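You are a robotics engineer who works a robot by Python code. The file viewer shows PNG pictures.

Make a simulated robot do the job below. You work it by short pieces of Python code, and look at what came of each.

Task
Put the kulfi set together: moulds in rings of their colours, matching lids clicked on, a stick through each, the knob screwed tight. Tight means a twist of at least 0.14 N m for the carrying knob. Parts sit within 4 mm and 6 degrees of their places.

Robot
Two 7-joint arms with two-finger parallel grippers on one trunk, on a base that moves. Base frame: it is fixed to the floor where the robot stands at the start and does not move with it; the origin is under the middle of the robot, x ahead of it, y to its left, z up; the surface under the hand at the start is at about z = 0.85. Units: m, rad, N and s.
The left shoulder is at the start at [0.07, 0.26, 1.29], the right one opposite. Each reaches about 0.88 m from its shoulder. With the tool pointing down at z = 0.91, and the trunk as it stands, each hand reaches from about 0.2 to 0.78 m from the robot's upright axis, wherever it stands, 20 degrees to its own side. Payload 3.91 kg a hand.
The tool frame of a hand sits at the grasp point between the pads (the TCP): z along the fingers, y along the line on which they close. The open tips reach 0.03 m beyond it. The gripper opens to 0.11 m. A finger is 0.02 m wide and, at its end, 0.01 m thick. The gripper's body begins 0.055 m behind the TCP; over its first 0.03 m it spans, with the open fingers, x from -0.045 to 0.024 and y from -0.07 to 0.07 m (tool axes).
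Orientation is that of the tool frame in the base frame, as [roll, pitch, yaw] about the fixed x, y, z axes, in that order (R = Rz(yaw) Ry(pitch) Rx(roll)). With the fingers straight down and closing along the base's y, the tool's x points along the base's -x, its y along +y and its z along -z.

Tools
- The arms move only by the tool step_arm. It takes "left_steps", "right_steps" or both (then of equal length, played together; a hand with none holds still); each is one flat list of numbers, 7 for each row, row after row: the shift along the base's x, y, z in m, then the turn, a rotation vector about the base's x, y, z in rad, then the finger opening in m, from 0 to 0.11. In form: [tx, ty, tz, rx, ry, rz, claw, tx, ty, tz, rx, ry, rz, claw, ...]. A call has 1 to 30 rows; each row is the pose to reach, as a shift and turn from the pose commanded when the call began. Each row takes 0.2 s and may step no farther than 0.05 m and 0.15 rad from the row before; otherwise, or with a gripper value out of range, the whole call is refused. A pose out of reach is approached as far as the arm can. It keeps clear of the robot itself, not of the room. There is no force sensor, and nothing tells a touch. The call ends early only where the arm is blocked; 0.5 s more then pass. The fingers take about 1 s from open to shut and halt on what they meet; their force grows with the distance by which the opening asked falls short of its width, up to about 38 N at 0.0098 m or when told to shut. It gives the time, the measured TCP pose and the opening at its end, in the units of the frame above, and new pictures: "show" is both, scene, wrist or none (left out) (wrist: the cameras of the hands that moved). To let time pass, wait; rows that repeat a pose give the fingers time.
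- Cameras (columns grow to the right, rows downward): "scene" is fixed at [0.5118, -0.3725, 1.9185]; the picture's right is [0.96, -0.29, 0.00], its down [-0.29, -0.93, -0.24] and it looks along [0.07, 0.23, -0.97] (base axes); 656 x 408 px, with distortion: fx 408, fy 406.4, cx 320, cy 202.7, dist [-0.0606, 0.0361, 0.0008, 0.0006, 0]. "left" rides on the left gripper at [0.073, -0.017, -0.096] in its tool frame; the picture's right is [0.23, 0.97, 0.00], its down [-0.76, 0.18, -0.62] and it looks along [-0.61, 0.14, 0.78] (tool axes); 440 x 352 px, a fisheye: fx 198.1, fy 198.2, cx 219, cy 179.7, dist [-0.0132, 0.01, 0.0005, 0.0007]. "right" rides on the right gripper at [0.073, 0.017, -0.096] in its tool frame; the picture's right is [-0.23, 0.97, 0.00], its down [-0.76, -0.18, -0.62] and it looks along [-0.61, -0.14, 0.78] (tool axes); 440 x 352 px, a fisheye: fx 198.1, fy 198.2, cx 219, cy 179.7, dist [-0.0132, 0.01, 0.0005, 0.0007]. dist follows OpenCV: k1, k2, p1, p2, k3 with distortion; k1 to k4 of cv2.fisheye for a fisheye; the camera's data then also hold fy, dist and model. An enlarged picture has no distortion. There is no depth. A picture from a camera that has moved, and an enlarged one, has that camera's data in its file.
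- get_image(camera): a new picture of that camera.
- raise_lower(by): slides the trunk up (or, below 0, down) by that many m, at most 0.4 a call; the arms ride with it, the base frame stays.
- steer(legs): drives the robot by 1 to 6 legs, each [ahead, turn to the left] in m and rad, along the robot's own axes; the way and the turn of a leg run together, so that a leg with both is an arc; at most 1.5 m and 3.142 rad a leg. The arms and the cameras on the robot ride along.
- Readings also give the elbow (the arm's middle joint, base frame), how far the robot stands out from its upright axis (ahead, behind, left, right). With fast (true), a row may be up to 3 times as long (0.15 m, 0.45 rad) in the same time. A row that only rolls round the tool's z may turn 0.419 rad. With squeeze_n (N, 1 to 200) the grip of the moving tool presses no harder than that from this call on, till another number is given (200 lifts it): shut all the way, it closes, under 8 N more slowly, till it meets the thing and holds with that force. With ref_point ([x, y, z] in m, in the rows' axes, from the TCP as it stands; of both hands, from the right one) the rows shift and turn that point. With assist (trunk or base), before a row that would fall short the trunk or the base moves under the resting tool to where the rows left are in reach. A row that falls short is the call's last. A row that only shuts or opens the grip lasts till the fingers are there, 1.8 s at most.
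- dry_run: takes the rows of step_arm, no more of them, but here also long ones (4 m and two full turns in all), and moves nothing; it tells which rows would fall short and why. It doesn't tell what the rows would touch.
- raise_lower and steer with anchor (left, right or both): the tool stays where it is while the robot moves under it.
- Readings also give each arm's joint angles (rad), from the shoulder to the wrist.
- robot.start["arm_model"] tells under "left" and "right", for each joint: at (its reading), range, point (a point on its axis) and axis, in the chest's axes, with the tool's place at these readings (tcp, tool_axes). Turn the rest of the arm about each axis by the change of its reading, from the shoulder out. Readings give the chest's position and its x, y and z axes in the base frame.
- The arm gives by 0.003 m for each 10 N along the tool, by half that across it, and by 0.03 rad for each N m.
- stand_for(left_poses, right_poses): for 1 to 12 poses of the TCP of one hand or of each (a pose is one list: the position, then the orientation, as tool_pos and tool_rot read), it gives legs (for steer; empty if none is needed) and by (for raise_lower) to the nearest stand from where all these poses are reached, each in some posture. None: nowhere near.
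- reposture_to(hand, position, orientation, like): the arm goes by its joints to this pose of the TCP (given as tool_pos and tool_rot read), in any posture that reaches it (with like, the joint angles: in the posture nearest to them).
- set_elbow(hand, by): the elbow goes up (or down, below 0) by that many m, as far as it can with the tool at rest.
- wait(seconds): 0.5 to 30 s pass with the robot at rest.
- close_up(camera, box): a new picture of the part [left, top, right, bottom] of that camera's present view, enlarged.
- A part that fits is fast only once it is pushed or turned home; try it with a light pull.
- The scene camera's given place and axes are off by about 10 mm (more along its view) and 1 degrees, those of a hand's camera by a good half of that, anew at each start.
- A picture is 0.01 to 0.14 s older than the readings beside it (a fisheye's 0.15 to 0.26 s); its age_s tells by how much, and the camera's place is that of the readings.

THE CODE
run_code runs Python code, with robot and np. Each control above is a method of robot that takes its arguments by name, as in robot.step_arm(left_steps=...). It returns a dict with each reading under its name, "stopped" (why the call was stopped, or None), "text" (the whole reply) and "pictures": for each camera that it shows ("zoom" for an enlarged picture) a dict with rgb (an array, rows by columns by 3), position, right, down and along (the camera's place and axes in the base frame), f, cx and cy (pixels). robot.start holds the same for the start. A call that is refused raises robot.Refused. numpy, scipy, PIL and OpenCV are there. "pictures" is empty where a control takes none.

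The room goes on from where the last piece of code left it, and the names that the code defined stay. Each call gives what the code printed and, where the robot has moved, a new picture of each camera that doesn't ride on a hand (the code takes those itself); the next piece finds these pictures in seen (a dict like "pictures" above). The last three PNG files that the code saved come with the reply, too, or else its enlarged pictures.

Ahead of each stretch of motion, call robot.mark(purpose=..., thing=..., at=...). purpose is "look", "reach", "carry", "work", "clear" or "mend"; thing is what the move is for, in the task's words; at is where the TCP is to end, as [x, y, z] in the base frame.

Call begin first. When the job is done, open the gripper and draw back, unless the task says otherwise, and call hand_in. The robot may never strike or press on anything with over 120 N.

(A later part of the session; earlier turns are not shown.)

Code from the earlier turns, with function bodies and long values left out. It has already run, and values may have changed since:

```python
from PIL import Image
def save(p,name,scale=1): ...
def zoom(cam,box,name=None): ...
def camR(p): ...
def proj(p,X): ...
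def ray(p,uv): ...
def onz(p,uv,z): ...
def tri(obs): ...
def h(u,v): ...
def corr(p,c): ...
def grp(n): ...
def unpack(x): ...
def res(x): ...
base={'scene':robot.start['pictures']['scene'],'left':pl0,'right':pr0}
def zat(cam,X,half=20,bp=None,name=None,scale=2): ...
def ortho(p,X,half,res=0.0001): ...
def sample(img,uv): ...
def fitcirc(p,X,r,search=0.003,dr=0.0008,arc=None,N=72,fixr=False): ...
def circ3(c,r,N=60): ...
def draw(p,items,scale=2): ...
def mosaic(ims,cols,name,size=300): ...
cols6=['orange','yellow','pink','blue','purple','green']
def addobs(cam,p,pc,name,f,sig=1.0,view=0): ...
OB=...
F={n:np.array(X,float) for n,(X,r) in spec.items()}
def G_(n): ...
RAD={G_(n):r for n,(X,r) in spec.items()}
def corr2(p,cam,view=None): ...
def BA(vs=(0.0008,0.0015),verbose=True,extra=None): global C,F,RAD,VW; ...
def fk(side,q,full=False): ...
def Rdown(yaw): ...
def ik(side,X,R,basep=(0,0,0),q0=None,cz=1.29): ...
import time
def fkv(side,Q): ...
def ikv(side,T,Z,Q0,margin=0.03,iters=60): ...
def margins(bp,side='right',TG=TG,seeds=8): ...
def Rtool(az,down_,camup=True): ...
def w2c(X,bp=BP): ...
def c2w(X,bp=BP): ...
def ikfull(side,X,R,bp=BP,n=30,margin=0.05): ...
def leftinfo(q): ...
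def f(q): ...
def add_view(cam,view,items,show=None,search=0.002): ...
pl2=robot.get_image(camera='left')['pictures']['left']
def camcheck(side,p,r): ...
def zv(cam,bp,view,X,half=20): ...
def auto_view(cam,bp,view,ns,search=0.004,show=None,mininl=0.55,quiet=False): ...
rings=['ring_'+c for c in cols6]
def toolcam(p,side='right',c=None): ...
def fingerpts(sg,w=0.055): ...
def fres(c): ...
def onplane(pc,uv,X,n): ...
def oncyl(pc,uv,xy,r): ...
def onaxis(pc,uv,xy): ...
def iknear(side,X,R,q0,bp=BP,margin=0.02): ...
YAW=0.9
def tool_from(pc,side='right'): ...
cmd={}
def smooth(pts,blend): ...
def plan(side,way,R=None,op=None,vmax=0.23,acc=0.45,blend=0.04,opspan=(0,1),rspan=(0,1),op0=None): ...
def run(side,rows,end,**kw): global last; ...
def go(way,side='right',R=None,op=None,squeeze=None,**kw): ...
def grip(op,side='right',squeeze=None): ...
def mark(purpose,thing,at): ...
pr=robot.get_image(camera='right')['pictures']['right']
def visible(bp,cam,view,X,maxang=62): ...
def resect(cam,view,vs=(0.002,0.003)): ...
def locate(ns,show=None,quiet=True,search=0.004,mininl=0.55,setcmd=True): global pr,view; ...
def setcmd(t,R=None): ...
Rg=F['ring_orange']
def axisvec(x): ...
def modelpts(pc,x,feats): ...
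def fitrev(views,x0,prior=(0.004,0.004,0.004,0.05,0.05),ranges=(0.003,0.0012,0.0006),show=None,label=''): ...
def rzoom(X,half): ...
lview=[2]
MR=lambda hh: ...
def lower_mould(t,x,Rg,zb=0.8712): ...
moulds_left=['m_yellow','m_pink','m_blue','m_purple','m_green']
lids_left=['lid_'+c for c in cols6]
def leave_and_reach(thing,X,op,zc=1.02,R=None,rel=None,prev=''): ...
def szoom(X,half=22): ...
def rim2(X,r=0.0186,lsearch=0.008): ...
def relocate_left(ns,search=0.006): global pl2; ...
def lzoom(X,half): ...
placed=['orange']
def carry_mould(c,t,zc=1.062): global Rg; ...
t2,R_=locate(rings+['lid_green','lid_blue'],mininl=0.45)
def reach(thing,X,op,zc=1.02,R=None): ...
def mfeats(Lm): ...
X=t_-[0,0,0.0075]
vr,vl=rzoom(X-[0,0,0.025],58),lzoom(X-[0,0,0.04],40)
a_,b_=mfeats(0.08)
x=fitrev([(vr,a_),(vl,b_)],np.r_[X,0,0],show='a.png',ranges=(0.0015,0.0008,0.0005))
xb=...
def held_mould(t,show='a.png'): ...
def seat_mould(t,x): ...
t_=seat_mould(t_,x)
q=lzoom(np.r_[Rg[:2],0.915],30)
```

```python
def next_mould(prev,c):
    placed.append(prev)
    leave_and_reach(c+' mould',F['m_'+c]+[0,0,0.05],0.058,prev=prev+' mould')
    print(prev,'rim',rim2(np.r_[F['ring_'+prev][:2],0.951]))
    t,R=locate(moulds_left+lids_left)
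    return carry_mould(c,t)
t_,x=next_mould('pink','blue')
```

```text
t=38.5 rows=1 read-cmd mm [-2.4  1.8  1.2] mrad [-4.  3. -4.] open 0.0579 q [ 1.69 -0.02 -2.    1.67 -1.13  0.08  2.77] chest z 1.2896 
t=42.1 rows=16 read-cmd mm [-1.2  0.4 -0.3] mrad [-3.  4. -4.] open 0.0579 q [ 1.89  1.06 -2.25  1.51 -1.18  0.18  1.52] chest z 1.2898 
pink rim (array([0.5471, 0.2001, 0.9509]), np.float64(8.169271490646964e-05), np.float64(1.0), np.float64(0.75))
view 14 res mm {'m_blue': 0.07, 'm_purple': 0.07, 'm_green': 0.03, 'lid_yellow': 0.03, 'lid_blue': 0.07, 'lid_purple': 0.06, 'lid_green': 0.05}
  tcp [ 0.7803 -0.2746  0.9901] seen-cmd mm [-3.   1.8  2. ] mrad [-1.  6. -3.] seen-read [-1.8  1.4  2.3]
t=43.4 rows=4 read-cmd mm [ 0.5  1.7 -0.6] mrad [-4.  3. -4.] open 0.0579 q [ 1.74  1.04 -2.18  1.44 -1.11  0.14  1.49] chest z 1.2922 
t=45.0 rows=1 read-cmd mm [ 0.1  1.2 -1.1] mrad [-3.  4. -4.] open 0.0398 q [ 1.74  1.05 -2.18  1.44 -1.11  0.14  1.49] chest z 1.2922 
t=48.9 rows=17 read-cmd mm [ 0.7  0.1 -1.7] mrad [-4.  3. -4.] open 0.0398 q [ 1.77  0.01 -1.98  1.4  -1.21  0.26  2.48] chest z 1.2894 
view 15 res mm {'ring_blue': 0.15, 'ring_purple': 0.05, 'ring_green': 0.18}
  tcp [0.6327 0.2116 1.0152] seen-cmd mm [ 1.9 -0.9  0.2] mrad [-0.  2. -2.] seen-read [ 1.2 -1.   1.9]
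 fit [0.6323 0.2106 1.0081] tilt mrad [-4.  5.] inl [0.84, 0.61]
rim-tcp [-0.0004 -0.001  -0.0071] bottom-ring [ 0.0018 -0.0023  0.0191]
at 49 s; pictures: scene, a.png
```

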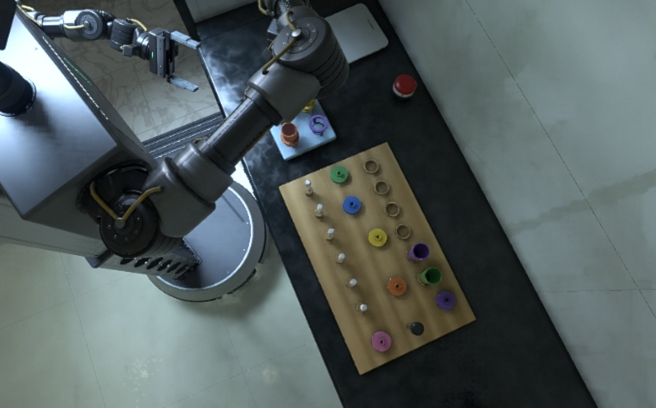

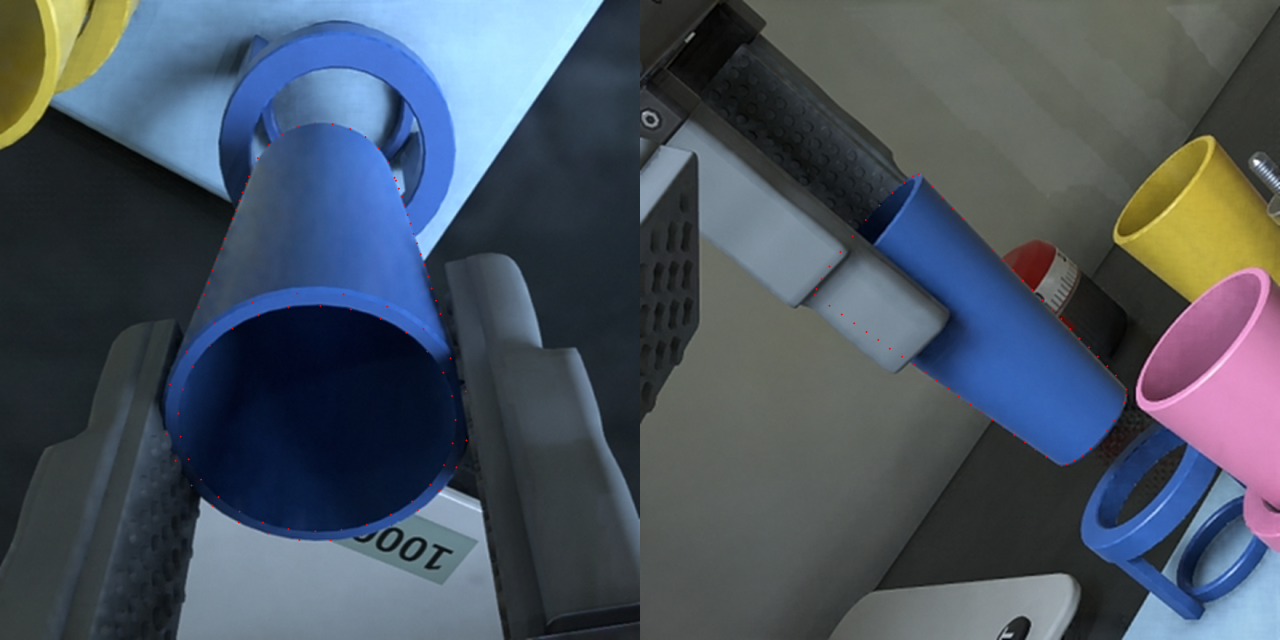

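```python
off=x[:3]-t_
t_=seat_mould(t_,x)
q=lzoom(np.r_[Rg[:2],0.915],30); save(q,'b.png',1.2)
assert (t_+off)[2]<0.9555
t_,x=next_mould('blue','purple')
```

```text
t=50.4 rows=6 read-cmd mm [-2.2  0.7  0. ] mrad [-4.  3. -4.] open 0.0398 q [ 1.68 -0.02 -2.04  1.34 -1.13  0.21  2.47] chest z 1.287 
view 16 res mm {'ring_blue': 0.09, 'ring_purple': 0.09}
  tcp [0.6314 0.214  0.958 ] seen-cmd mm [0.4 0.1 0.2] mrad [-3.  1. -3.] seen-read [ 2.7 -0.6  0.1]
rim about [0.631  0.2129 0.951 ] rim-ring [0.0002 0.0004 0.042 ]
t=51.2 rows=1 read-cmd mm [-1.3  1.  -2. ] mrad [-2.  2. -1.] open 0.0577 q [ 1.67 -0.02 -2.04  1.35 -1.13  0.2   2.47] chest z 1.2869 
t=55.1 rows=17 read-cmd mm [-0.5  0.7 -2.1] mrad [ 1.  3. -1.] open 0.0577 q [ 1.87  1.14 -2.23  1.36 -1.22  0.2   1.31] chest z 1.2918 
blue rim (array([0.6309, 0.2124, 0.951 ]), np.float64(7.094512306243005e-06), np.float64(1.0), np.float64(0.6388888888888888))
view 17 res mm {'m_purple': 0.05, 'm_green': 0.04, 'lid_orange': 0.17, 'lid_yellow': 0.06, 'lid_blue': 0.02, 'lid_purple': 0.03, 'lid_green': 0.05}
  tcp [ 0.7912 -0.3404  0.9873] seen-cmd mm [ 0.3  1.2 -0.7] mrad [ 0.  4. -3.] seen-read [0.7 0.5 1.3]
t=56.3 rows=4 read-cmd mm [-1.5  0.   0.4] mrad [-2.  1. -3.] open 0.0577 q [ 1.73  1.13 -2.17  1.33 -1.15  0.17  1.3 ] chest z 1.2894 
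t=57.7 rows=1 read-cmd mm [-0.6  0.7 -0.4] mrad [-2.  1. -3.] open 0.0398 q [ 1.73  1.13 -2.17  1.32 -1.15  0.17  1.3 ] chest z 1.2894 
t=61.2 rows=15 read-cmd mm [-1.4 -0.5  0.1] mrad [-2.  1. -3.] open 0.0398 q [ 1.83  0.4  -2.03  1.83 -1.17  0.14  2.49] chest z 1.2872 
view 18 res mm {'ring_orange': 0.07, 'ring_yellow': 0.01, 'ring_pink': 0.27, 'ring_blue': 0.03, 'ring_purple': 0.08, 'ring_green': 0.24, 'lid_green': 0.1, 'lid_blue': 0.02}
  tcp [0.6535 0.0641 1.0156] seen-cmd mm [ 0.7 -0.9  0.6] mrad [-1.  2. -4.] seen-read [ 2.1 -0.4  0.5]
 fit [0.6535 0.0637 1.0073] tilt mrad [-15.  16.] inl [0.88, 0.75]
rim-tcp [ 0.     -0.0004 -0.0084] bottom-ring [ 0.002  -0.0026  0.0183]
at 61 s; pictures: scene, b.png, a.png
```

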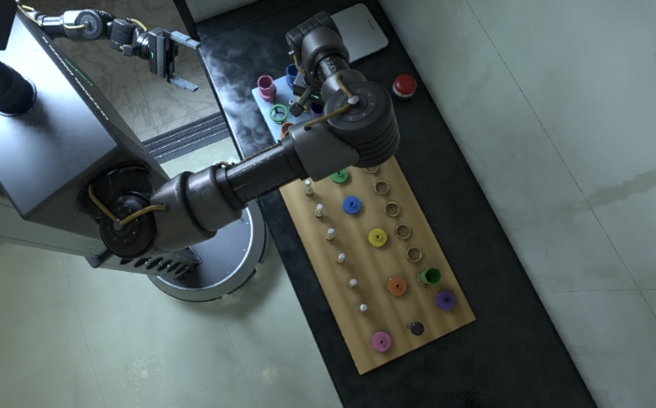

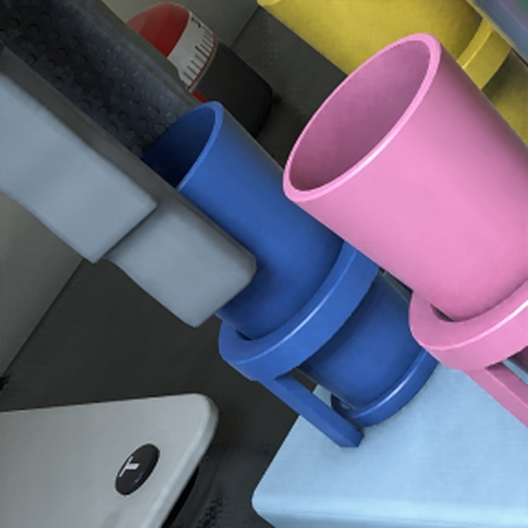

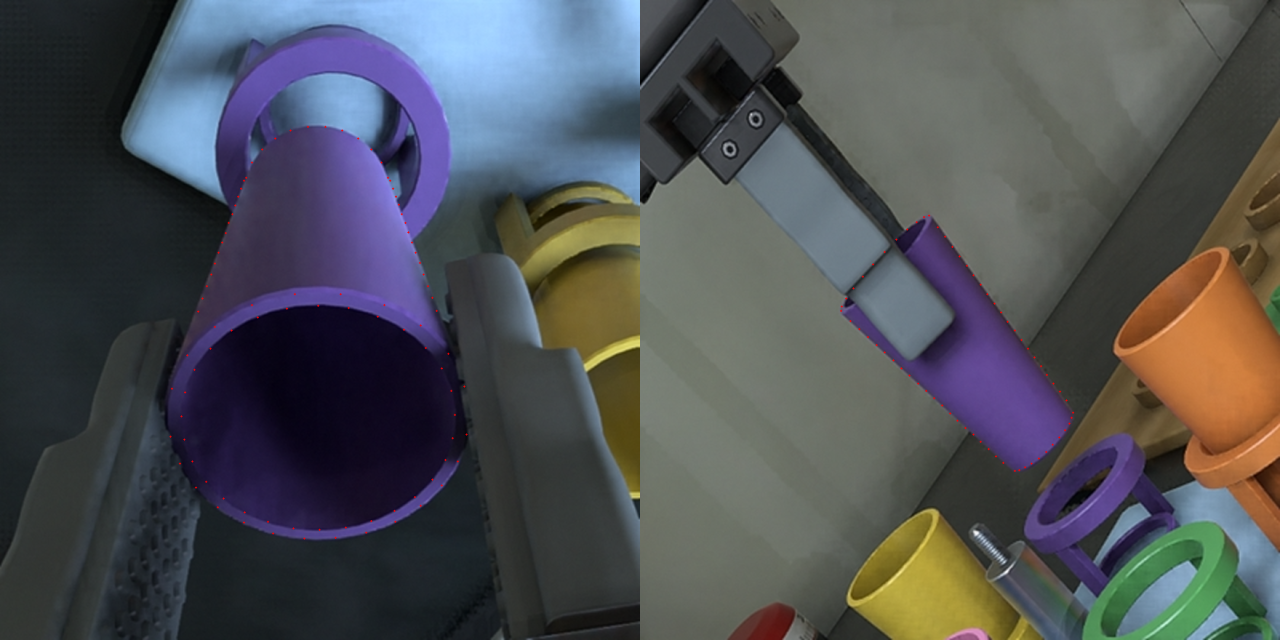

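```python
off=x[:3]-t_
t_=seat_mould(t_,x)
assert (t_+off)[2]<0.9555
t_,x=next_mould('purple','green')
```

```text
t=62.8 rows=6 read-cmd mm [-1.2  1.  -0.8] mrad [-2.  1. -3.] open 0.0398 q [ 1.72  0.37 -2.08  1.77 -1.1   0.05  2.46] chest z 1.2901 
view 19 res mm {'ring_orange': 0.05, 'ring_pink': 0.17, 'ring_purple': 0.15, 'ring_green': 0.2, 'lid_green': 0.09}
  tcp [0.6514 0.0669 0.9591] seen-cmd mm [-0.3  0.3 -0.1] mrad [ 1. -1. -3.] seen-read [ 1.  -0.7  0.7]
rim about [0.6514 0.0665 0.9507] rim-ring [-0.0014  0.0015  0.0417]
t=63.4 rows=1 read-cmd mm [-0.8  2.1 -2. ] mrad [-1.  0. -3.] open 0.058 q [ 1.72  0.37 -2.08  1.77 -1.1   0.05  2.46] chest z 1.29 
t=66.9 rows=15 read-cmd mm [-2.7  1.3 -1.9] mrad [-1.  0. -3.] open 0.058 q [ 1.9   1.18 -2.3   1.19 -1.21  0.27  1.11] chest z 1.2879 
purple rim (array([0.6537, 0.064 , 0.9509]), np.float64(0.00013930364953977737), np.float64(1.0), np.float64(0.5416666666666666))
view 20 res mm {'m_green': 0.06, 'lid_orange': 0.07, 'lid_yellow': 0.09, 'lid_blue': 0.02, 'lid_purple': 0.12, 'lid_green': 0.04}
  tcp [ 0.797  -0.4046  0.9864] seen-cmd mm [-1.5  2.3 -1.7] mrad [ 1.  2. -3.] seen-read [1.1 1.  0.2]
t=68.0 rows=3 read-cmd mm [-1.3 -1.5  0.7] mrad [-1.  0. -3.] open 0.058 q [ 1.71  1.17 -2.19  1.13 -1.14  0.25  1.09] chest z 1.292 
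t=69.6 rows=1 read-cmd mm [-1.1  0.9 -0.4] mrad [-1.  0. -3.] open 0.0397 q [ 1.7   1.17 -2.19  1.13 -1.14  0.25  1.09] chest z 1.292 
t=73.9 rows=19 read-cmd mm [-1.1 -0.5  0.2] mrad [-2. -1. -3.] open 0.0397 q [ 1.82  0.19 -1.97  1.96 -1.16  0.1   2.83] chest z 1.2915 
view 21 res mm {'ring_pink': 0.15, 'ring_green': 0.13, 'lid_green': 0.03}
  tcp [0.5605 0.1243 1.0151] seen-cmd mm [ 1.4 -2.1  0.1] mrad [-2. -0. -5.] seen-read [ 2.5 -1.6 -0.1]
 fit [0.5612 0.1247 1.0067] tilt mrad [-6. 11.] inl [0.87, 0.77]
rim-tcp [ 0.0007  0.0004 -0.0084] bottom-ring [ 0.0026 -0.0026  0.0177]
at 74 s; pictures: scene, a.png
```

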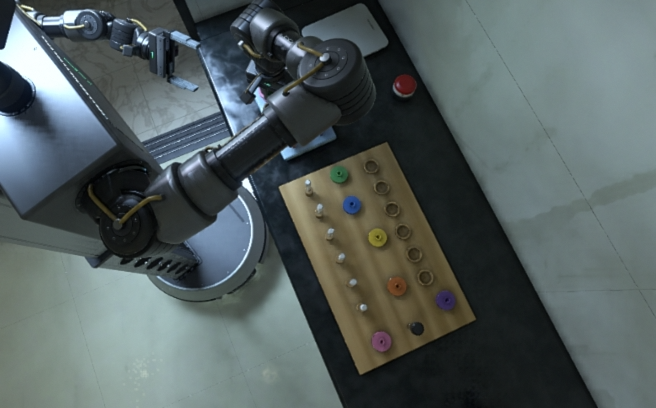

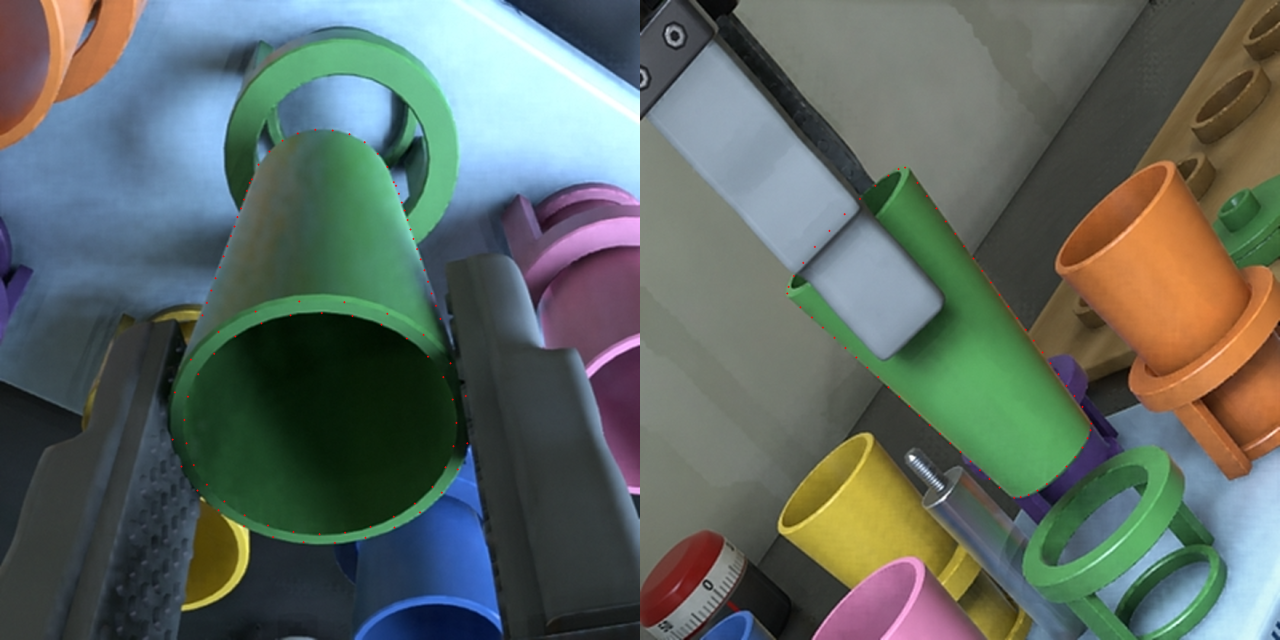

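```python
off=x[:3]-t_
t_=seat_mould(t_,x)
cp=corr2(pr,'right',view)['position']
q=lzoom(cp+[0.02,0.03,-0.02],60); 
hz=lambda z_:cp*[1,1,0]+[0,0,z_]
Image.fromarray(draw(q,[(circ3(cp,0.002,8),(255,0,0)),(circ3(hz(t_[2]+0.075),0.025,40),(0,255,0))])).save('a.png'); print(cp-t_)
```

```text
t=75.5 rows=6 read-cmd mm [-1.9  0.8  2. ] mrad [-2.  1. -3.] open 0.0397 q [ 1.72  0.16 -2.04  1.9  -1.11  0.    2.8 ] chest z 1.2862 
view 22 res mm {'ring_purple': 0.06, 'ring_green': 0.09, 'lid_green': 0.05}
  tcp [0.5571 0.127  0.9618] seen-cmd mm [-0.7  0.2  2.6] mrad [-1. -0. -4.] seen-read [ 1.1 -0.6  0.6]
rim about [0.5579 0.1274 0.9534] rim-ring [-0.0012  0.001   0.0443]
[-0.0633 -0.0468  0.1015]
at 75 s; pictures: scene, a.png
```

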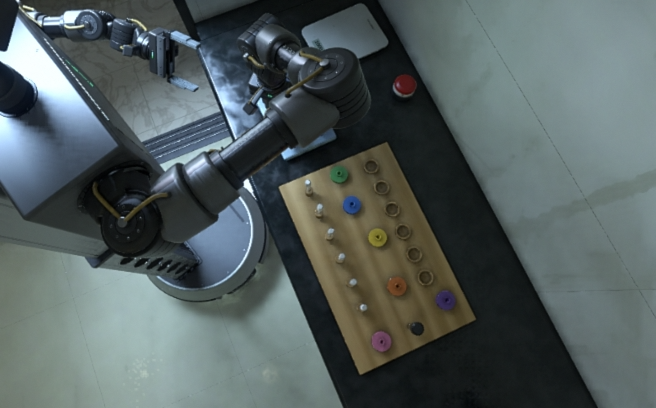

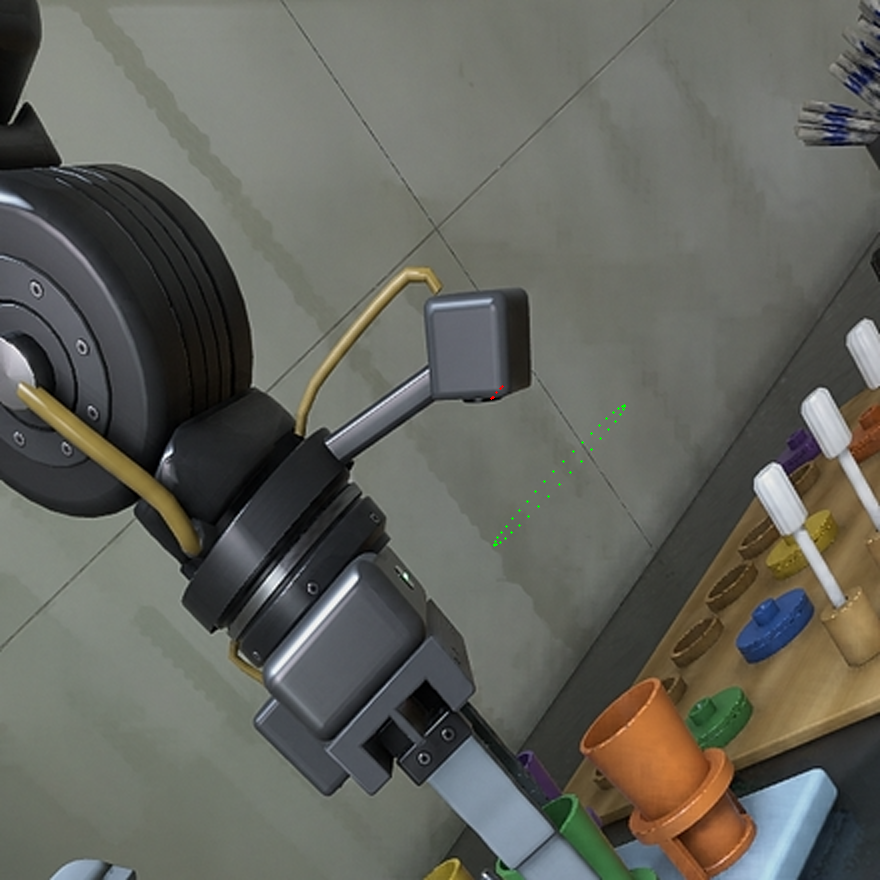

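```python
placed.append('green')
p=cmd['right'][0].copy(); mark('clear','green mould',p); grip(0.058)
Ld=F['lid_green'].copy(); mark('reach','green lid',np.r_[Ld[:2],0.8905])
go([np.r_[p[:2],1.02],np.r_[Ld[:2],1.02],np.r_[Ld[:2],0.932]],op=0.064,blend=[0.035,0.06],opspan=(0.3,0.8))
t_,R_=locate(lids_left+['st1','st2']); save(pr,'a.png',2)
RIM={}
for c in cols6:
    X=np.r_[F['ring_'+c][:2],0.951]; ps=szoom(X); fs=fitcirc(ps,X,0.0186,search=0.003,dr=0.0002); RIM[c]=fs['c']
    print(c,fs['c'],((fs['c']-F['ring_'+c])[:2]*1000).round(1),round(fs['r']*1000,2),fs['inl'])
q=szoom(F['ring_stud'],45); save(q,'b.png',1.5)
```

```text
t=76.0 rows=1 read-cmd mm [-2.6  1.1 -1. ] mrad [-2.  1. -3.] open 0.0578 q [ 1.72  0.16 -2.03  1.91 -1.11  0.    2.8 ] chest z 1.2862 
t=78.9 rows=11 read-cmd mm [-1.8  0.7 -0.8] mrad [-0.  1.  1.] open 0.0647 q [ 1.7   0.73 -2.15  1.93 -1.08 -0.07  2.23] chest z 1.2886 
view 23 res mm {'lid_yellow': 0.06, 'lid_blue': 0.03, 'lid_green': 0.06}
  tcp [ 0.668  -0.0761  0.9323] seen-cmd mm [-0.9  1.7  0.3] mrad [-1.  0. -1.] seen-read [0.9 1.  1.1]
orange [0.5701 0.0516 0.951 ] [ 0. -1.] 18.6 1.0
yellow [0.6429 0.139  0.951 ] [1.2 0.3] 18.59 1.0
pink [0.5472 0.2    0.951 ] [-0.9 -0.3] 18.59 1.0
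blue [0.6309 0.2122 0.951 ] [ 0.1 -0.3] 18.57 1.0
purple [0.6536 0.0637 0.951 ] [ 0.8 -1.3] 18.6 0.9583333333333334
green [0.5586 0.1264 0.951 ] [-0.5 -0. ] 18.56 1.0
at 79 s; pictures: scene, a.png, b.png
```

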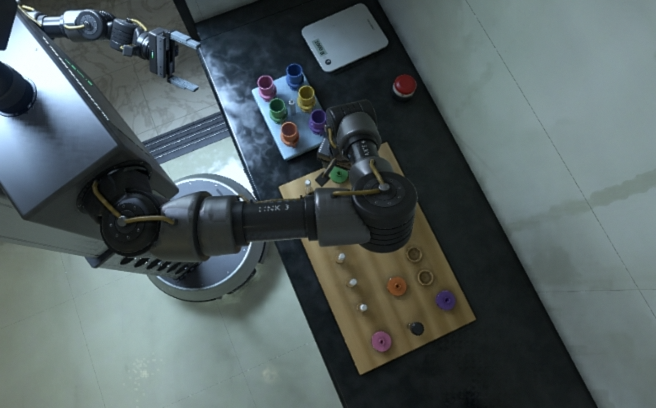

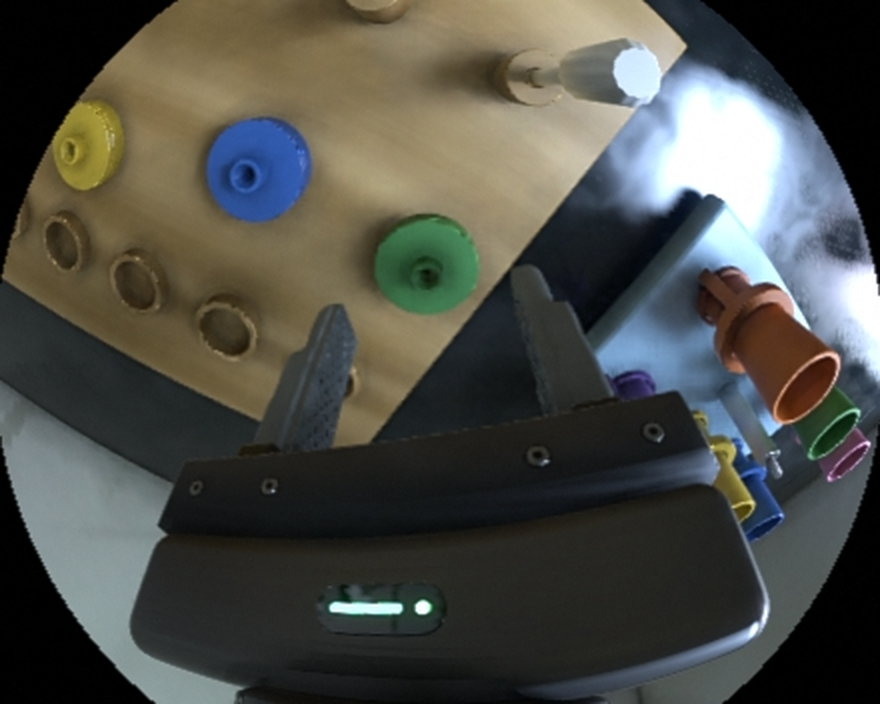

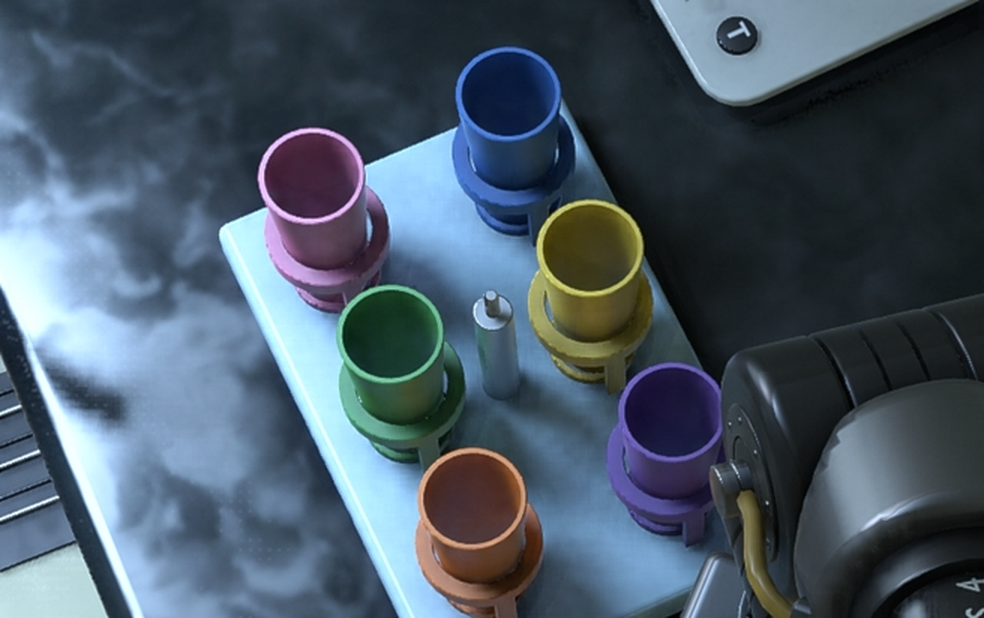

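```python
RAD['rim']=0.0186
for c in cols6: F['rim_'+c]=RIM[c].copy()
open_rims=['rim_'+c for c in cols6]; done_lids=[]
def lid_feats():
    R_=[('circ',0,0.0237,'all',36),('circ',0.0081,0.0073,'far',12),('circ',0.0081,0.0050,'all',16),('circ',-0.0127,0.0238,'near',14)]
    L_=[('circ',0,0.0237,'all',36),('circ',-0.0127,0.0238,'near',24),('sil',-0.002,0.0239,-0.011,0.0239,6),('sil',0.002,0.0074,0.007,0.0074,4)]
    return R_,L_
def stand_feats(): return rings+open_rims+done_lids+[l for l in lids_left if l in('lid_green','lid_blue')]
def held_lid(t,show='a.png',off=(0,0,-0.0195),ranges=(0.002,0.001,0.0005)):
    X=t+off; a_,b_=lid_feats()
    return fitrev([(rzoom(X-[0,0,0.008],50),a_),(lzoom(X-[0,0,0.012],26),b_)],np.r_[X,0,0],show=show,ranges=ranges,prior=(0.003,0.003,0.003,0.02,0.02))
def carry_lid(c,t,zc=1.03):
    global Mr
    setcmd(t); Ld=F['lid_'+c].copy(); Mr=F['rim_'+c]
    mark('reach',c+' lid',np.r_[Ld[:2],0.8905]); go([np.r_[Ld[:2],0.8905]])
    r=grip(0.0,squeeze=30); assert 0.043<r['right_opening']<0.050
    lids_left.remove('lid_'+c)
    mark('carry',c+' lid',np.r_[Mr[:2],0.974])
    go([np.r_[Ld[:2],zc],np.r_[Mr[:2],zc],np.r_[Mr[:2],0.9945]],blend=[0.05,0.025],R=Rdown(YAW))
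    t,R=locate([n for n in stand_feats() if n!='rim_'+c],mininl=0.45)
    x=held_lid(t); print('lid-tcp',x[:3]-t,'lid-rim',x[:3]-Mr)
    return t,x
t_,x=carry_lid('green',t_); save(pr,'b.png',2)
```

```text
t=80.1 rows=4 read-cmd mm [-2.6  0.1  1.3] mrad [-0.  1.  1.] open 0.0647 q [ 1.61  0.72 -2.16  1.86 -1.02 -0.13  2.19] chest z 1.2886 
t=81.4 rows=1 read-cmd mm [-2.3  0.2  1. ] mrad [-0.  1.  1.] open 0.0473 q [ 1.61  0.72 -2.16  1.86 -1.02 -0.13  2.18] chest z 1.2886 
t=84.1 rows=11 read-cmd mm [-1.   0.   1.8] mrad [-2. -1.  1.] open 0.047 q [ 1.75  0.2  -1.94  1.94 -1.2   0.05  2.8 ] chest z 1.2896 
view 24 res mm {'ring_orange': 0.43, 'ring_pink': 0.19, 'ring_purple': 0.2, 'ring_green': 0.26, 'rim_orange': 0.37, 'rim_pink': 0.3, 'rim_purple': 0.33}
  tcp [0.5602 0.1242 0.9956] seen-cmd mm [ 1.6 -2.2  1.1] mrad [ 2.  1. -1.] seen-read [ 2.6 -2.2 -0.7]
 fit [0.5609 0.1249 0.9748] tilt mrad [ 2. 13.] inl [0.87, 0.36]
lid-tcp [ 0.0007  0.0007 -0.0208] lid-rim [ 0.0024 -0.0015  0.0238]
at 84 s; pictures: scene, a.png, b.png
```

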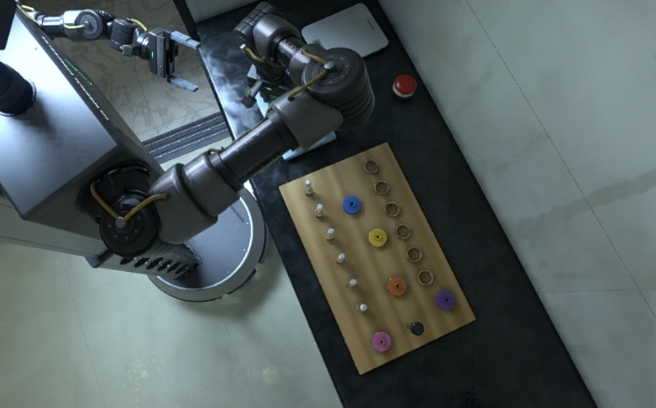

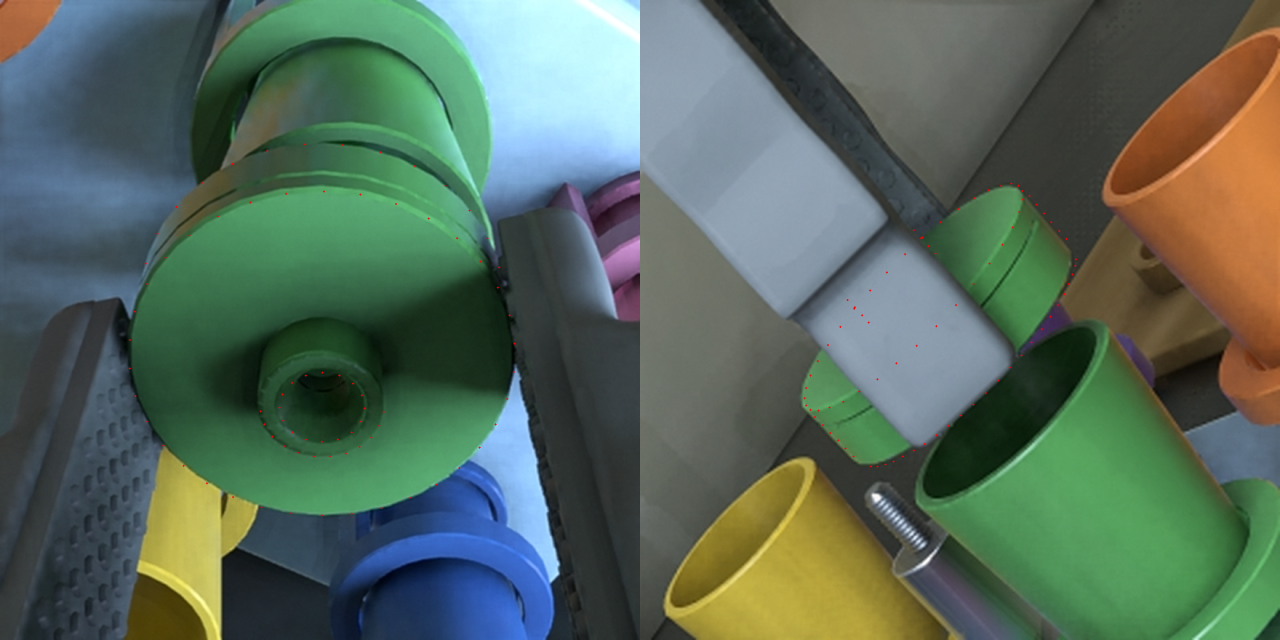

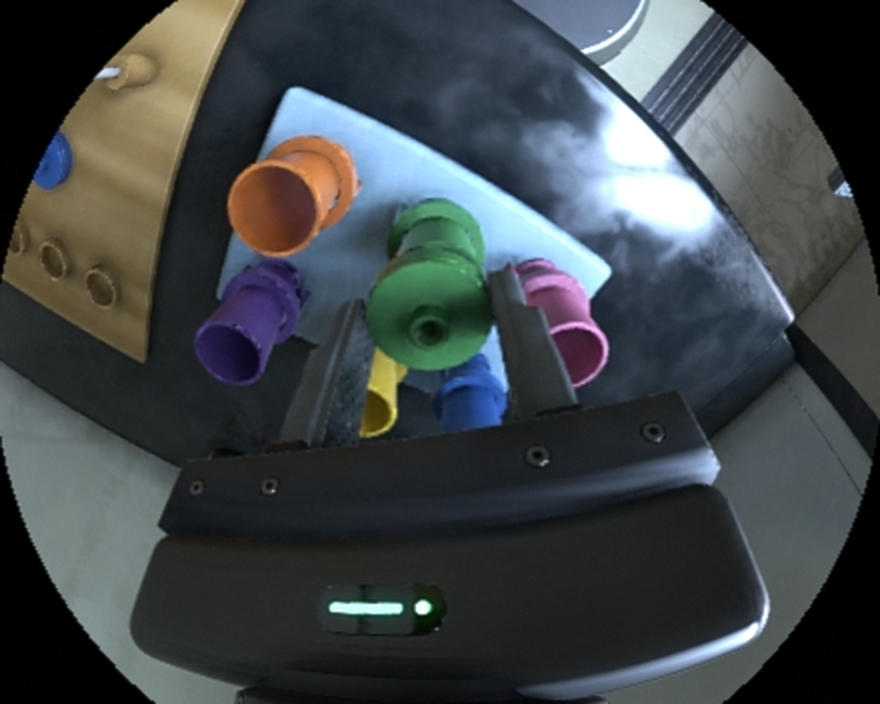

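```python
t0=time.time()
for c in cols6:
    X=F['rim_'+c]; p=base['scene']; pc=corr2(p,'scene')
    addobs('scene',p,pc,'rim_'+c,dict(c=X,r=0.0186))
for o in OB:
    if o['name'].startswith('ring_') and o['cam']=='right' and o['view']>=4: o['sig']=2.0
s=BA(vs=(0.0013,0.002),extra=lambda Cc:fres(Cc[2])); print(time.time()-t0)
LP={k:corr2(pl2,'left',lview[0])[k] for k in ('position','right','down','along')}
t_,R_=tool_from(corr2(pr,'right',view)); Mr=F['rim_green']
def pair(t,c,show='a.png',off=(0,0,-0.020)):
    X=t+off; a_,b_=lid_feats(); Mr=F['rim_'+c]
    vr,vl=rzoom(X-[0,0,0.018],54),lzoom(X-[0,0,0.025],30)
    x=fitrev([(vr,a_),(vl,b_)],np.r_[X,0,0],ranges=(0.002,0.001,0.0005),prior=(0.003,0.003,0.003,0.02,0.02),label='lid')
    ma=[('circ',0,0.0203,(-0.8,0.8),14),('sil',-0.012,MR(-0.012),-0.034,MR(-0.034),8)]; mb=[('circ',0,0.0186,(-1.5,1.5),16),('sil',-0.003,MR(-0.003),-0.03,MR(-0.03),12)]
    m=fitrev([(vr,ma),(vl,mb)],np.r_[Mr,0,0],ranges=(0.001,0.0006,0.0005),prior=(0.0007,0.0007,0.0004,0.005,0.005),label='mould')
    mosaic([draw(v,[(modelpts(v,x,f1)[0],(255,0,0)),(modelpts(v,m,f2)[0],(255,255,255))],2) for v,f1,f2 in ((vr,a_,ma),(vl,b_,mb))],2,show,700)
    print('lid-tcp',x[:3]-t,'mould-known',m[:3]-Mr,'lid-mould',x[:3]-m[:3])
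    return x,m
x,m=pair(t_,'green')
```

```text
scene [ 0.0009 -0.0021 -0.0104 -0.0121  0.0102 -0.0047] [0.0014 0.0013 0.0013 0.0011 0.0013 0.0011]
left [ 0.0015  0.0011 -0.0043 -0.0002  0.0085 -0.0003] [0.0008 0.001  0.001  0.0015 0.0014 0.0015]
right [ 0.0017  0.0004 -0.0072 -0.0007  0.0078 -0.0048] [0.0002 0.0003 0.0004 0.0012 0.0009 0.001 ]
rms 0.5395047284224285 [('right', 13, 'ring_orange', np.float64(1.4)), ('right', 12, 'ring_orange', np.float64(1.3)), ('right', 24, 'ring_green', np.float64(1.3)), ('right', 3, 'ring_purple', np.float64(1.3))]
{'lid': (np.float64(0.8691), np.float64(0.0006), np.float64(23.83)), 'm': (np.float64(0.9365), np.float64(0.0006), np.float64(18.7)), 'rim': (np.float64(0.9491), np.float64(0.0006), np.float64(18.7)), 'ring': (np.float64(0.9075), np.float64(0.0006), np.float64(25.22)), 'ring_stud': (np.float64(0.9327), np.float64(0.0006), np.float64(7.72)), 'st': (np.float64(0.9594), np.float64(0.0006), np.float64(4.86))}
2.268564462661743
lid fit [0.5601 0.1261 0.9735] tilt mrad [ 4. 15.] inl [0.81, 0.36]
mould fit [0.5575 0.128  0.9494] tilt mrad [ 2. -2.] inl [0.67, 0.53]
lid-tcp [ 0.0008  0.0005 -0.0207] mould-known [-0.0004 -0.      0.0004] lid-mould [ 0.0025 -0.0019  0.0241]
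at 84 s; pictures: a.png
```

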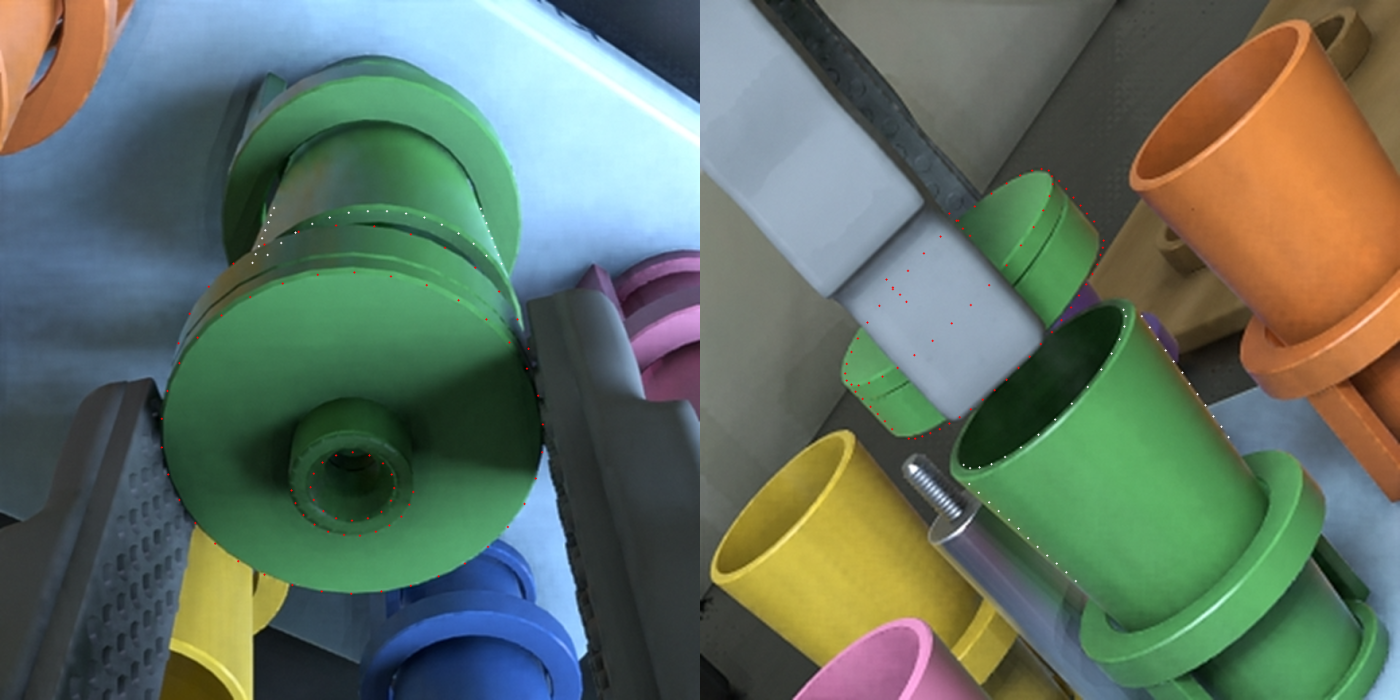

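```python
def lid_down(t,x,m,top):
    setcmd(t); d=m[:2]-(x[:3]-axisvec(x)*0.01)[:2]; dz=m[2]+top-x[2]
    go([t+np.r_[d,-0.004],t+np.r_[d,dz]],blend=0.003,vmax=0.05,acc=0.15)
def lid_state(c,off,show='a.png'):
    t,R=locate([n for n in stand_feats() if n!='rim_'+c],mininl=0.45)
    X=t+off; a_,b_=lid_feats(); Mr=F['rim_'+c]
    vr,vl=rzoom(X-[0,0,0.018],54),lzoom(X-[0,0,0.025],30)
    x=fitrev([(vr,a_),(vl,b_)],np.r_[X,0,0],ranges=(0.0015,0.001,0.0005),prior=(0.002,0.002,0.002,0.02,0.02),label='lid')
    mosaic([draw(v,[(modelpts(v,x,f1)[0],(255,0,0))],2) for v,f1 in ((vr,a_),(vl,b_))],2,show,700)
    print('lid-tcp',x[:3]-t,'lid-rim mm',((x[:3]-Mr)*1000).round(1)); return t,x
off=x[:3]-t_
lid_down(t_,x,m,0.006)
t_,x=lid_state('green',off)
```

```text
t=85.4 rows=4 read-cmd mm [-0.8  0.9  5.4] mrad [ -8. -13.  -0.] open 0.0471 q [ 1.72  0.18 -1.95  1.92 -1.2   0.01  2.81] chest z 1.29 
view 25 res mm {'ring_pink': 0.14, 'ring_purple': 0.06, 'ring_green': 0.53, 'rim_orange': 0.09, 'rim_pink': 0.18, 'rim_purple': 0.04}
  tcp [0.5558 0.1283 0.9814] seen-cmd mm [-1.   0.7  5.3] mrad [ -4. -14.  -1.] seen-read [-0.2 -0.2 -0.2]
lid fit [0.5571 0.129  0.9605] tilt mrad [-24.  22.] inl [0.81, 0.24]
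lid-tcp [ 0.0013  0.0007 -0.0209] lid-rim mm [-0.8  1.  11.5]
at 85 s; pictures: scene, a.png
```

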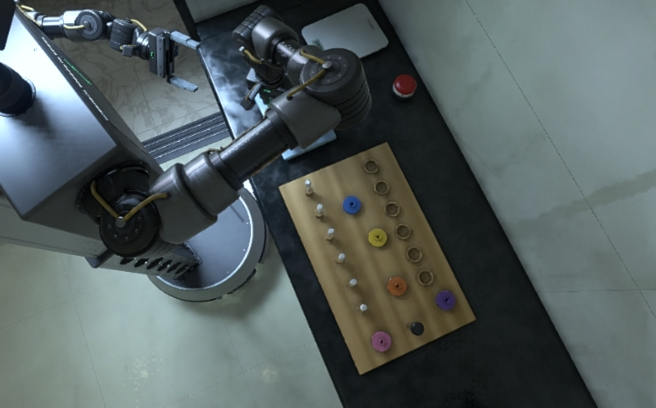

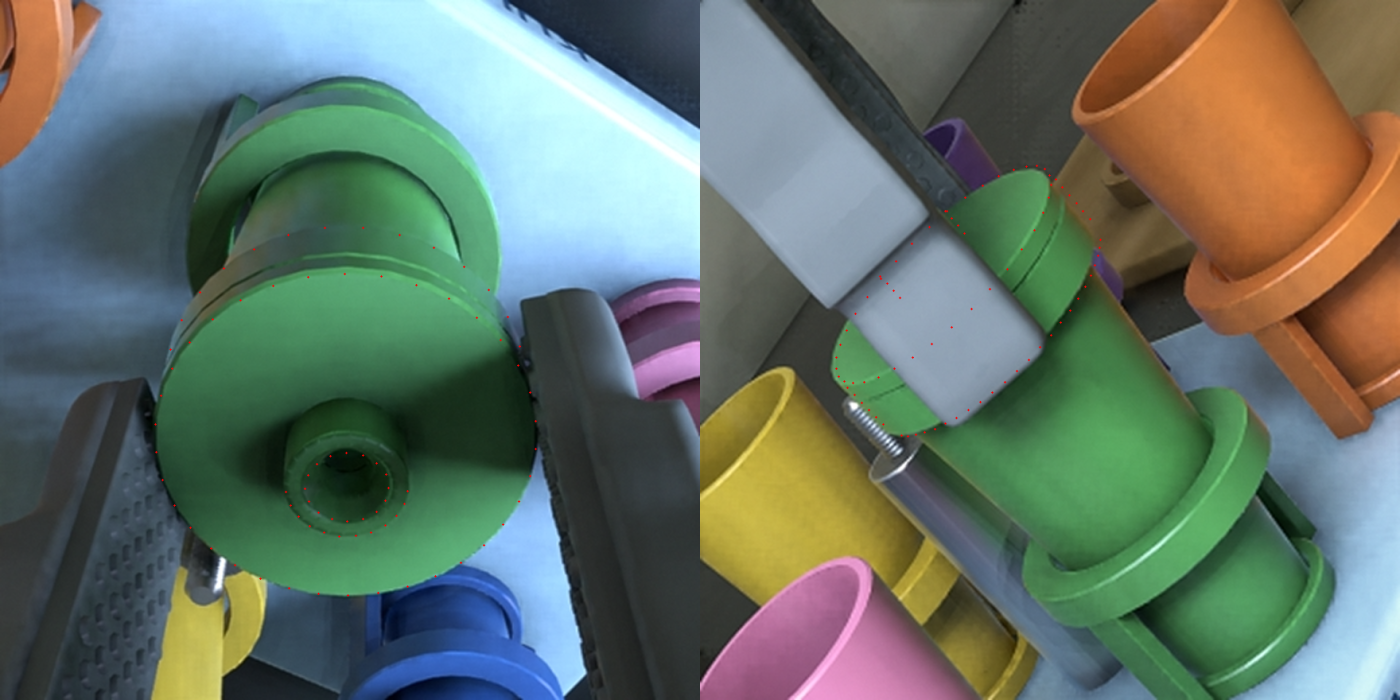

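```python
def lateral(v,x,m,hx=-0.011):
    """sideways offset of x from m as this camera sees it, and the sideways unit vector"""
    a=(x[:3]+axisvec(x)*hx-v['position'])[:2]; b=(m[:3]-v['position'])[:2]; u=b/np.linalg.norm(b); w=np.array([-u[1],u[0]])
    return a@w,w
def pair(t,c,show='a.png',off=(0,0,-0.0205)):
    X=t+off; a_,b_=lid_feats(); Mr=F['rim_'+c]
    vr,vl=rzoom(X-[0,0,0.018],54),lzoom(X-[0,0,0.025],26)
    ma=[('circ',0,0.0203,(-0.7,0.7),8),('sil',-0.016,MR(-0.016),-0.036,MR(-0.036),12)]; mb=[('circ',0,0.0187,(-1.5,1.5),10),('sil',-0.003,MR(-0.003),-0.032,MR(-0.032),16)]
    A=[];b=[];ims=[];xs=[]
    for v,f1,f2 in ((vr,a_,ma),(vl,b_,mb)):
        x=fitrev([(v,f1)],np.r_[X,0,0],ranges=(0.002,0.001,0.0005),prior=(0.002,0.002,0.002,0.005,0.005),label=' lid')
        m=fitrev([(v,f2)],np.r_[Mr,0,0],ranges=(0.0015,0.0008,0.0005),prior=(0.001,0.001,0.0007,0.0005,0.0005),label=' mould')
        d,w=lateral(v,x,m); A.append(w); b.append(d); xs.append(x)
        ims.append(draw(v,[(modelpts(v,x,f1)[0],(255,0,0)),(modelpts(v,m,f2)[0],(255,255,255))],2))
    mosaic(ims,2,show,700); d=np.linalg.solve(A,b); x=xs[0]
    print('offset mm',(d*1000).round(2),'sideways',np.round(np.array(b)*1000,2),'| right camera alone',((x[:3]-Mr)*1000).round(1),'lid-tcp',x[:3]-t)
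    return d,x
p=cmd['right'][0].copy(); mark('mend','green lid',p+[0.0008,-0.0007,0.008])
go([p+[0,0,0.006],p+[0.0008,-0.0007,0.0085]],blend=0.002,vmax=0.04,acc=0.15)
t_,R_=locate([n for n in stand_feats() if n!='rim_green'],mininl=0.45)
d,x=pair(t_,'green')
```

```text
t=86.5 rows=3 read-cmd mm [-3.   0.9  0.2] mrad [-1.  2. -0.] open 0.0471 q [ 1.74  0.18 -1.96  1.93 -1.18  0.04  2.81] chest z 1.2881 
view 26 res mm {'ring_green': 0.32, 'rim_orange': 0.07, 'rim_pink': 0.15, 'rim_purple': 0.07}
  tcp [0.5557 0.1281 0.9833] seen-cmd mm [-1.9  1.2 -1.3] mrad [ 1. -1. -1.] seen-read [ 1.1  0.3 -1.6]
 lid fit [0.5563 0.1285 0.9633] tilt mrad [-26.  18.] inl [0.69]
 mould fit [0.5582 0.1276 0.949 ] tilt mrad [ 0. -0.] inl [0.72]
 lid fit [0.5592 0.1274 0.9624] tilt mrad [-30.  22.] inl [0.47]
 mould fit [0.5542 0.13   0.9491] tilt mrad [-0. -0.] inl [0.74]
offset mm [-1.15  1.05] sideways [1.52 0.3 ] | right camera alone [-1.6  0.5 14.2] lid-tcp [ 0.0006  0.0004 -0.02  ]
at 87 s; pictures: scene, a.png
```

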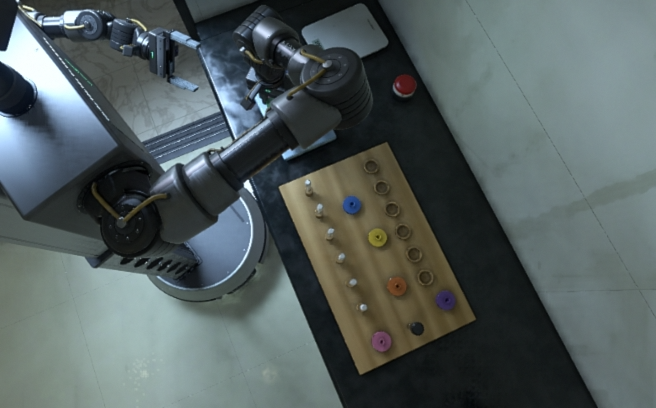

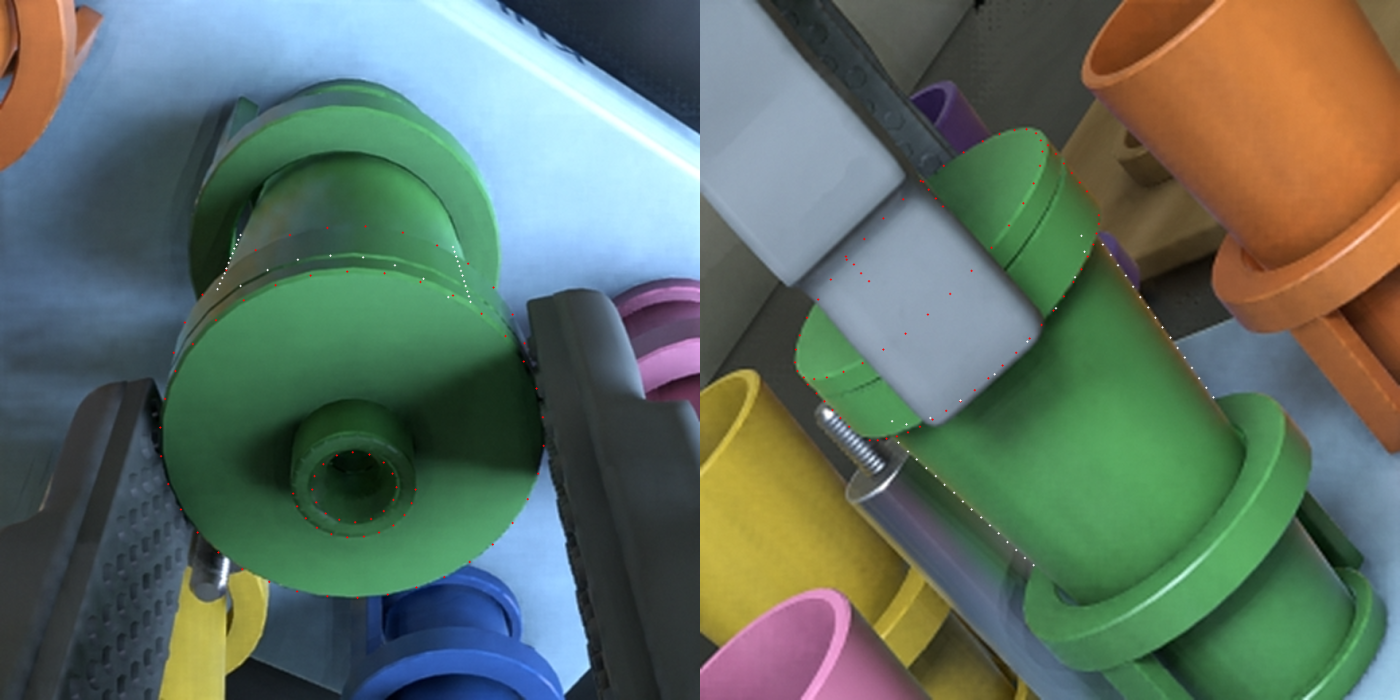

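```python
def lid_down(t,x,d,top,c):
    setcmd(t); dz=F['rim_'+c][2]+top-x[2]
    go([t+np.r_[-d,-0.001],t+np.r_[-d,dz]],blend=0.001,vmax=0.02,acc=0.06)
off=x[:3]-t_
mark('carry','green lid',np.r_[Mr[:2],Mr[2]+0.024])
lid_down(t_,x,d*1.1,0.007,'green')
t_,R_=locate([n for n in stand_feats() if n!='rim_green'],mininl=0.45)
d,x=pair(t_,'green',off=off)
```

```text
t=87.7 rows=4 read-cmd mm [ 0.7 -2.9  1.4] mrad [-1.  2. -0.] open 0.0471 q [ 1.73  0.19 -1.97  1.92 -1.18  0.02  2.8 ] chest z 1.2886 
view 27 res mm {'ring_pink': 0.22, 'ring_purple': 0.06, 'rim_orange': 0.06, 'rim_pink': 0.23, 'rim_purple': 0.04}
  tcp [0.5575 0.1259 0.9779] seen-cmd mm [ 0.6 -1.1  1.8] mrad [ 1. -1. -2.] seen-read [-0.1  1.8  0.4]
 lid fit [0.558  0.1262 0.9575] tilt mrad [-75. -41.] inl [0.82]
 mould fit [0.558  0.1275 0.9452] tilt mrad [-0.  0.] inl [0.56]
 lid fit [0.5616 0.1242 0.9564] tilt mrad [-111.  -45.] inl [0.54]
 mould fit [0.5566 0.1282 0.949 ] tilt mrad [-0. -0.] inl [0.55]
offset mm [ 1.27 -0.53] sideways [-1.19  0.2 ] | right camera alone [ 0.2 -1.8  8.5] lid-tcp [ 0.0006  0.0003 -0.0203]
at 88 s; pictures: scene, a.png
```

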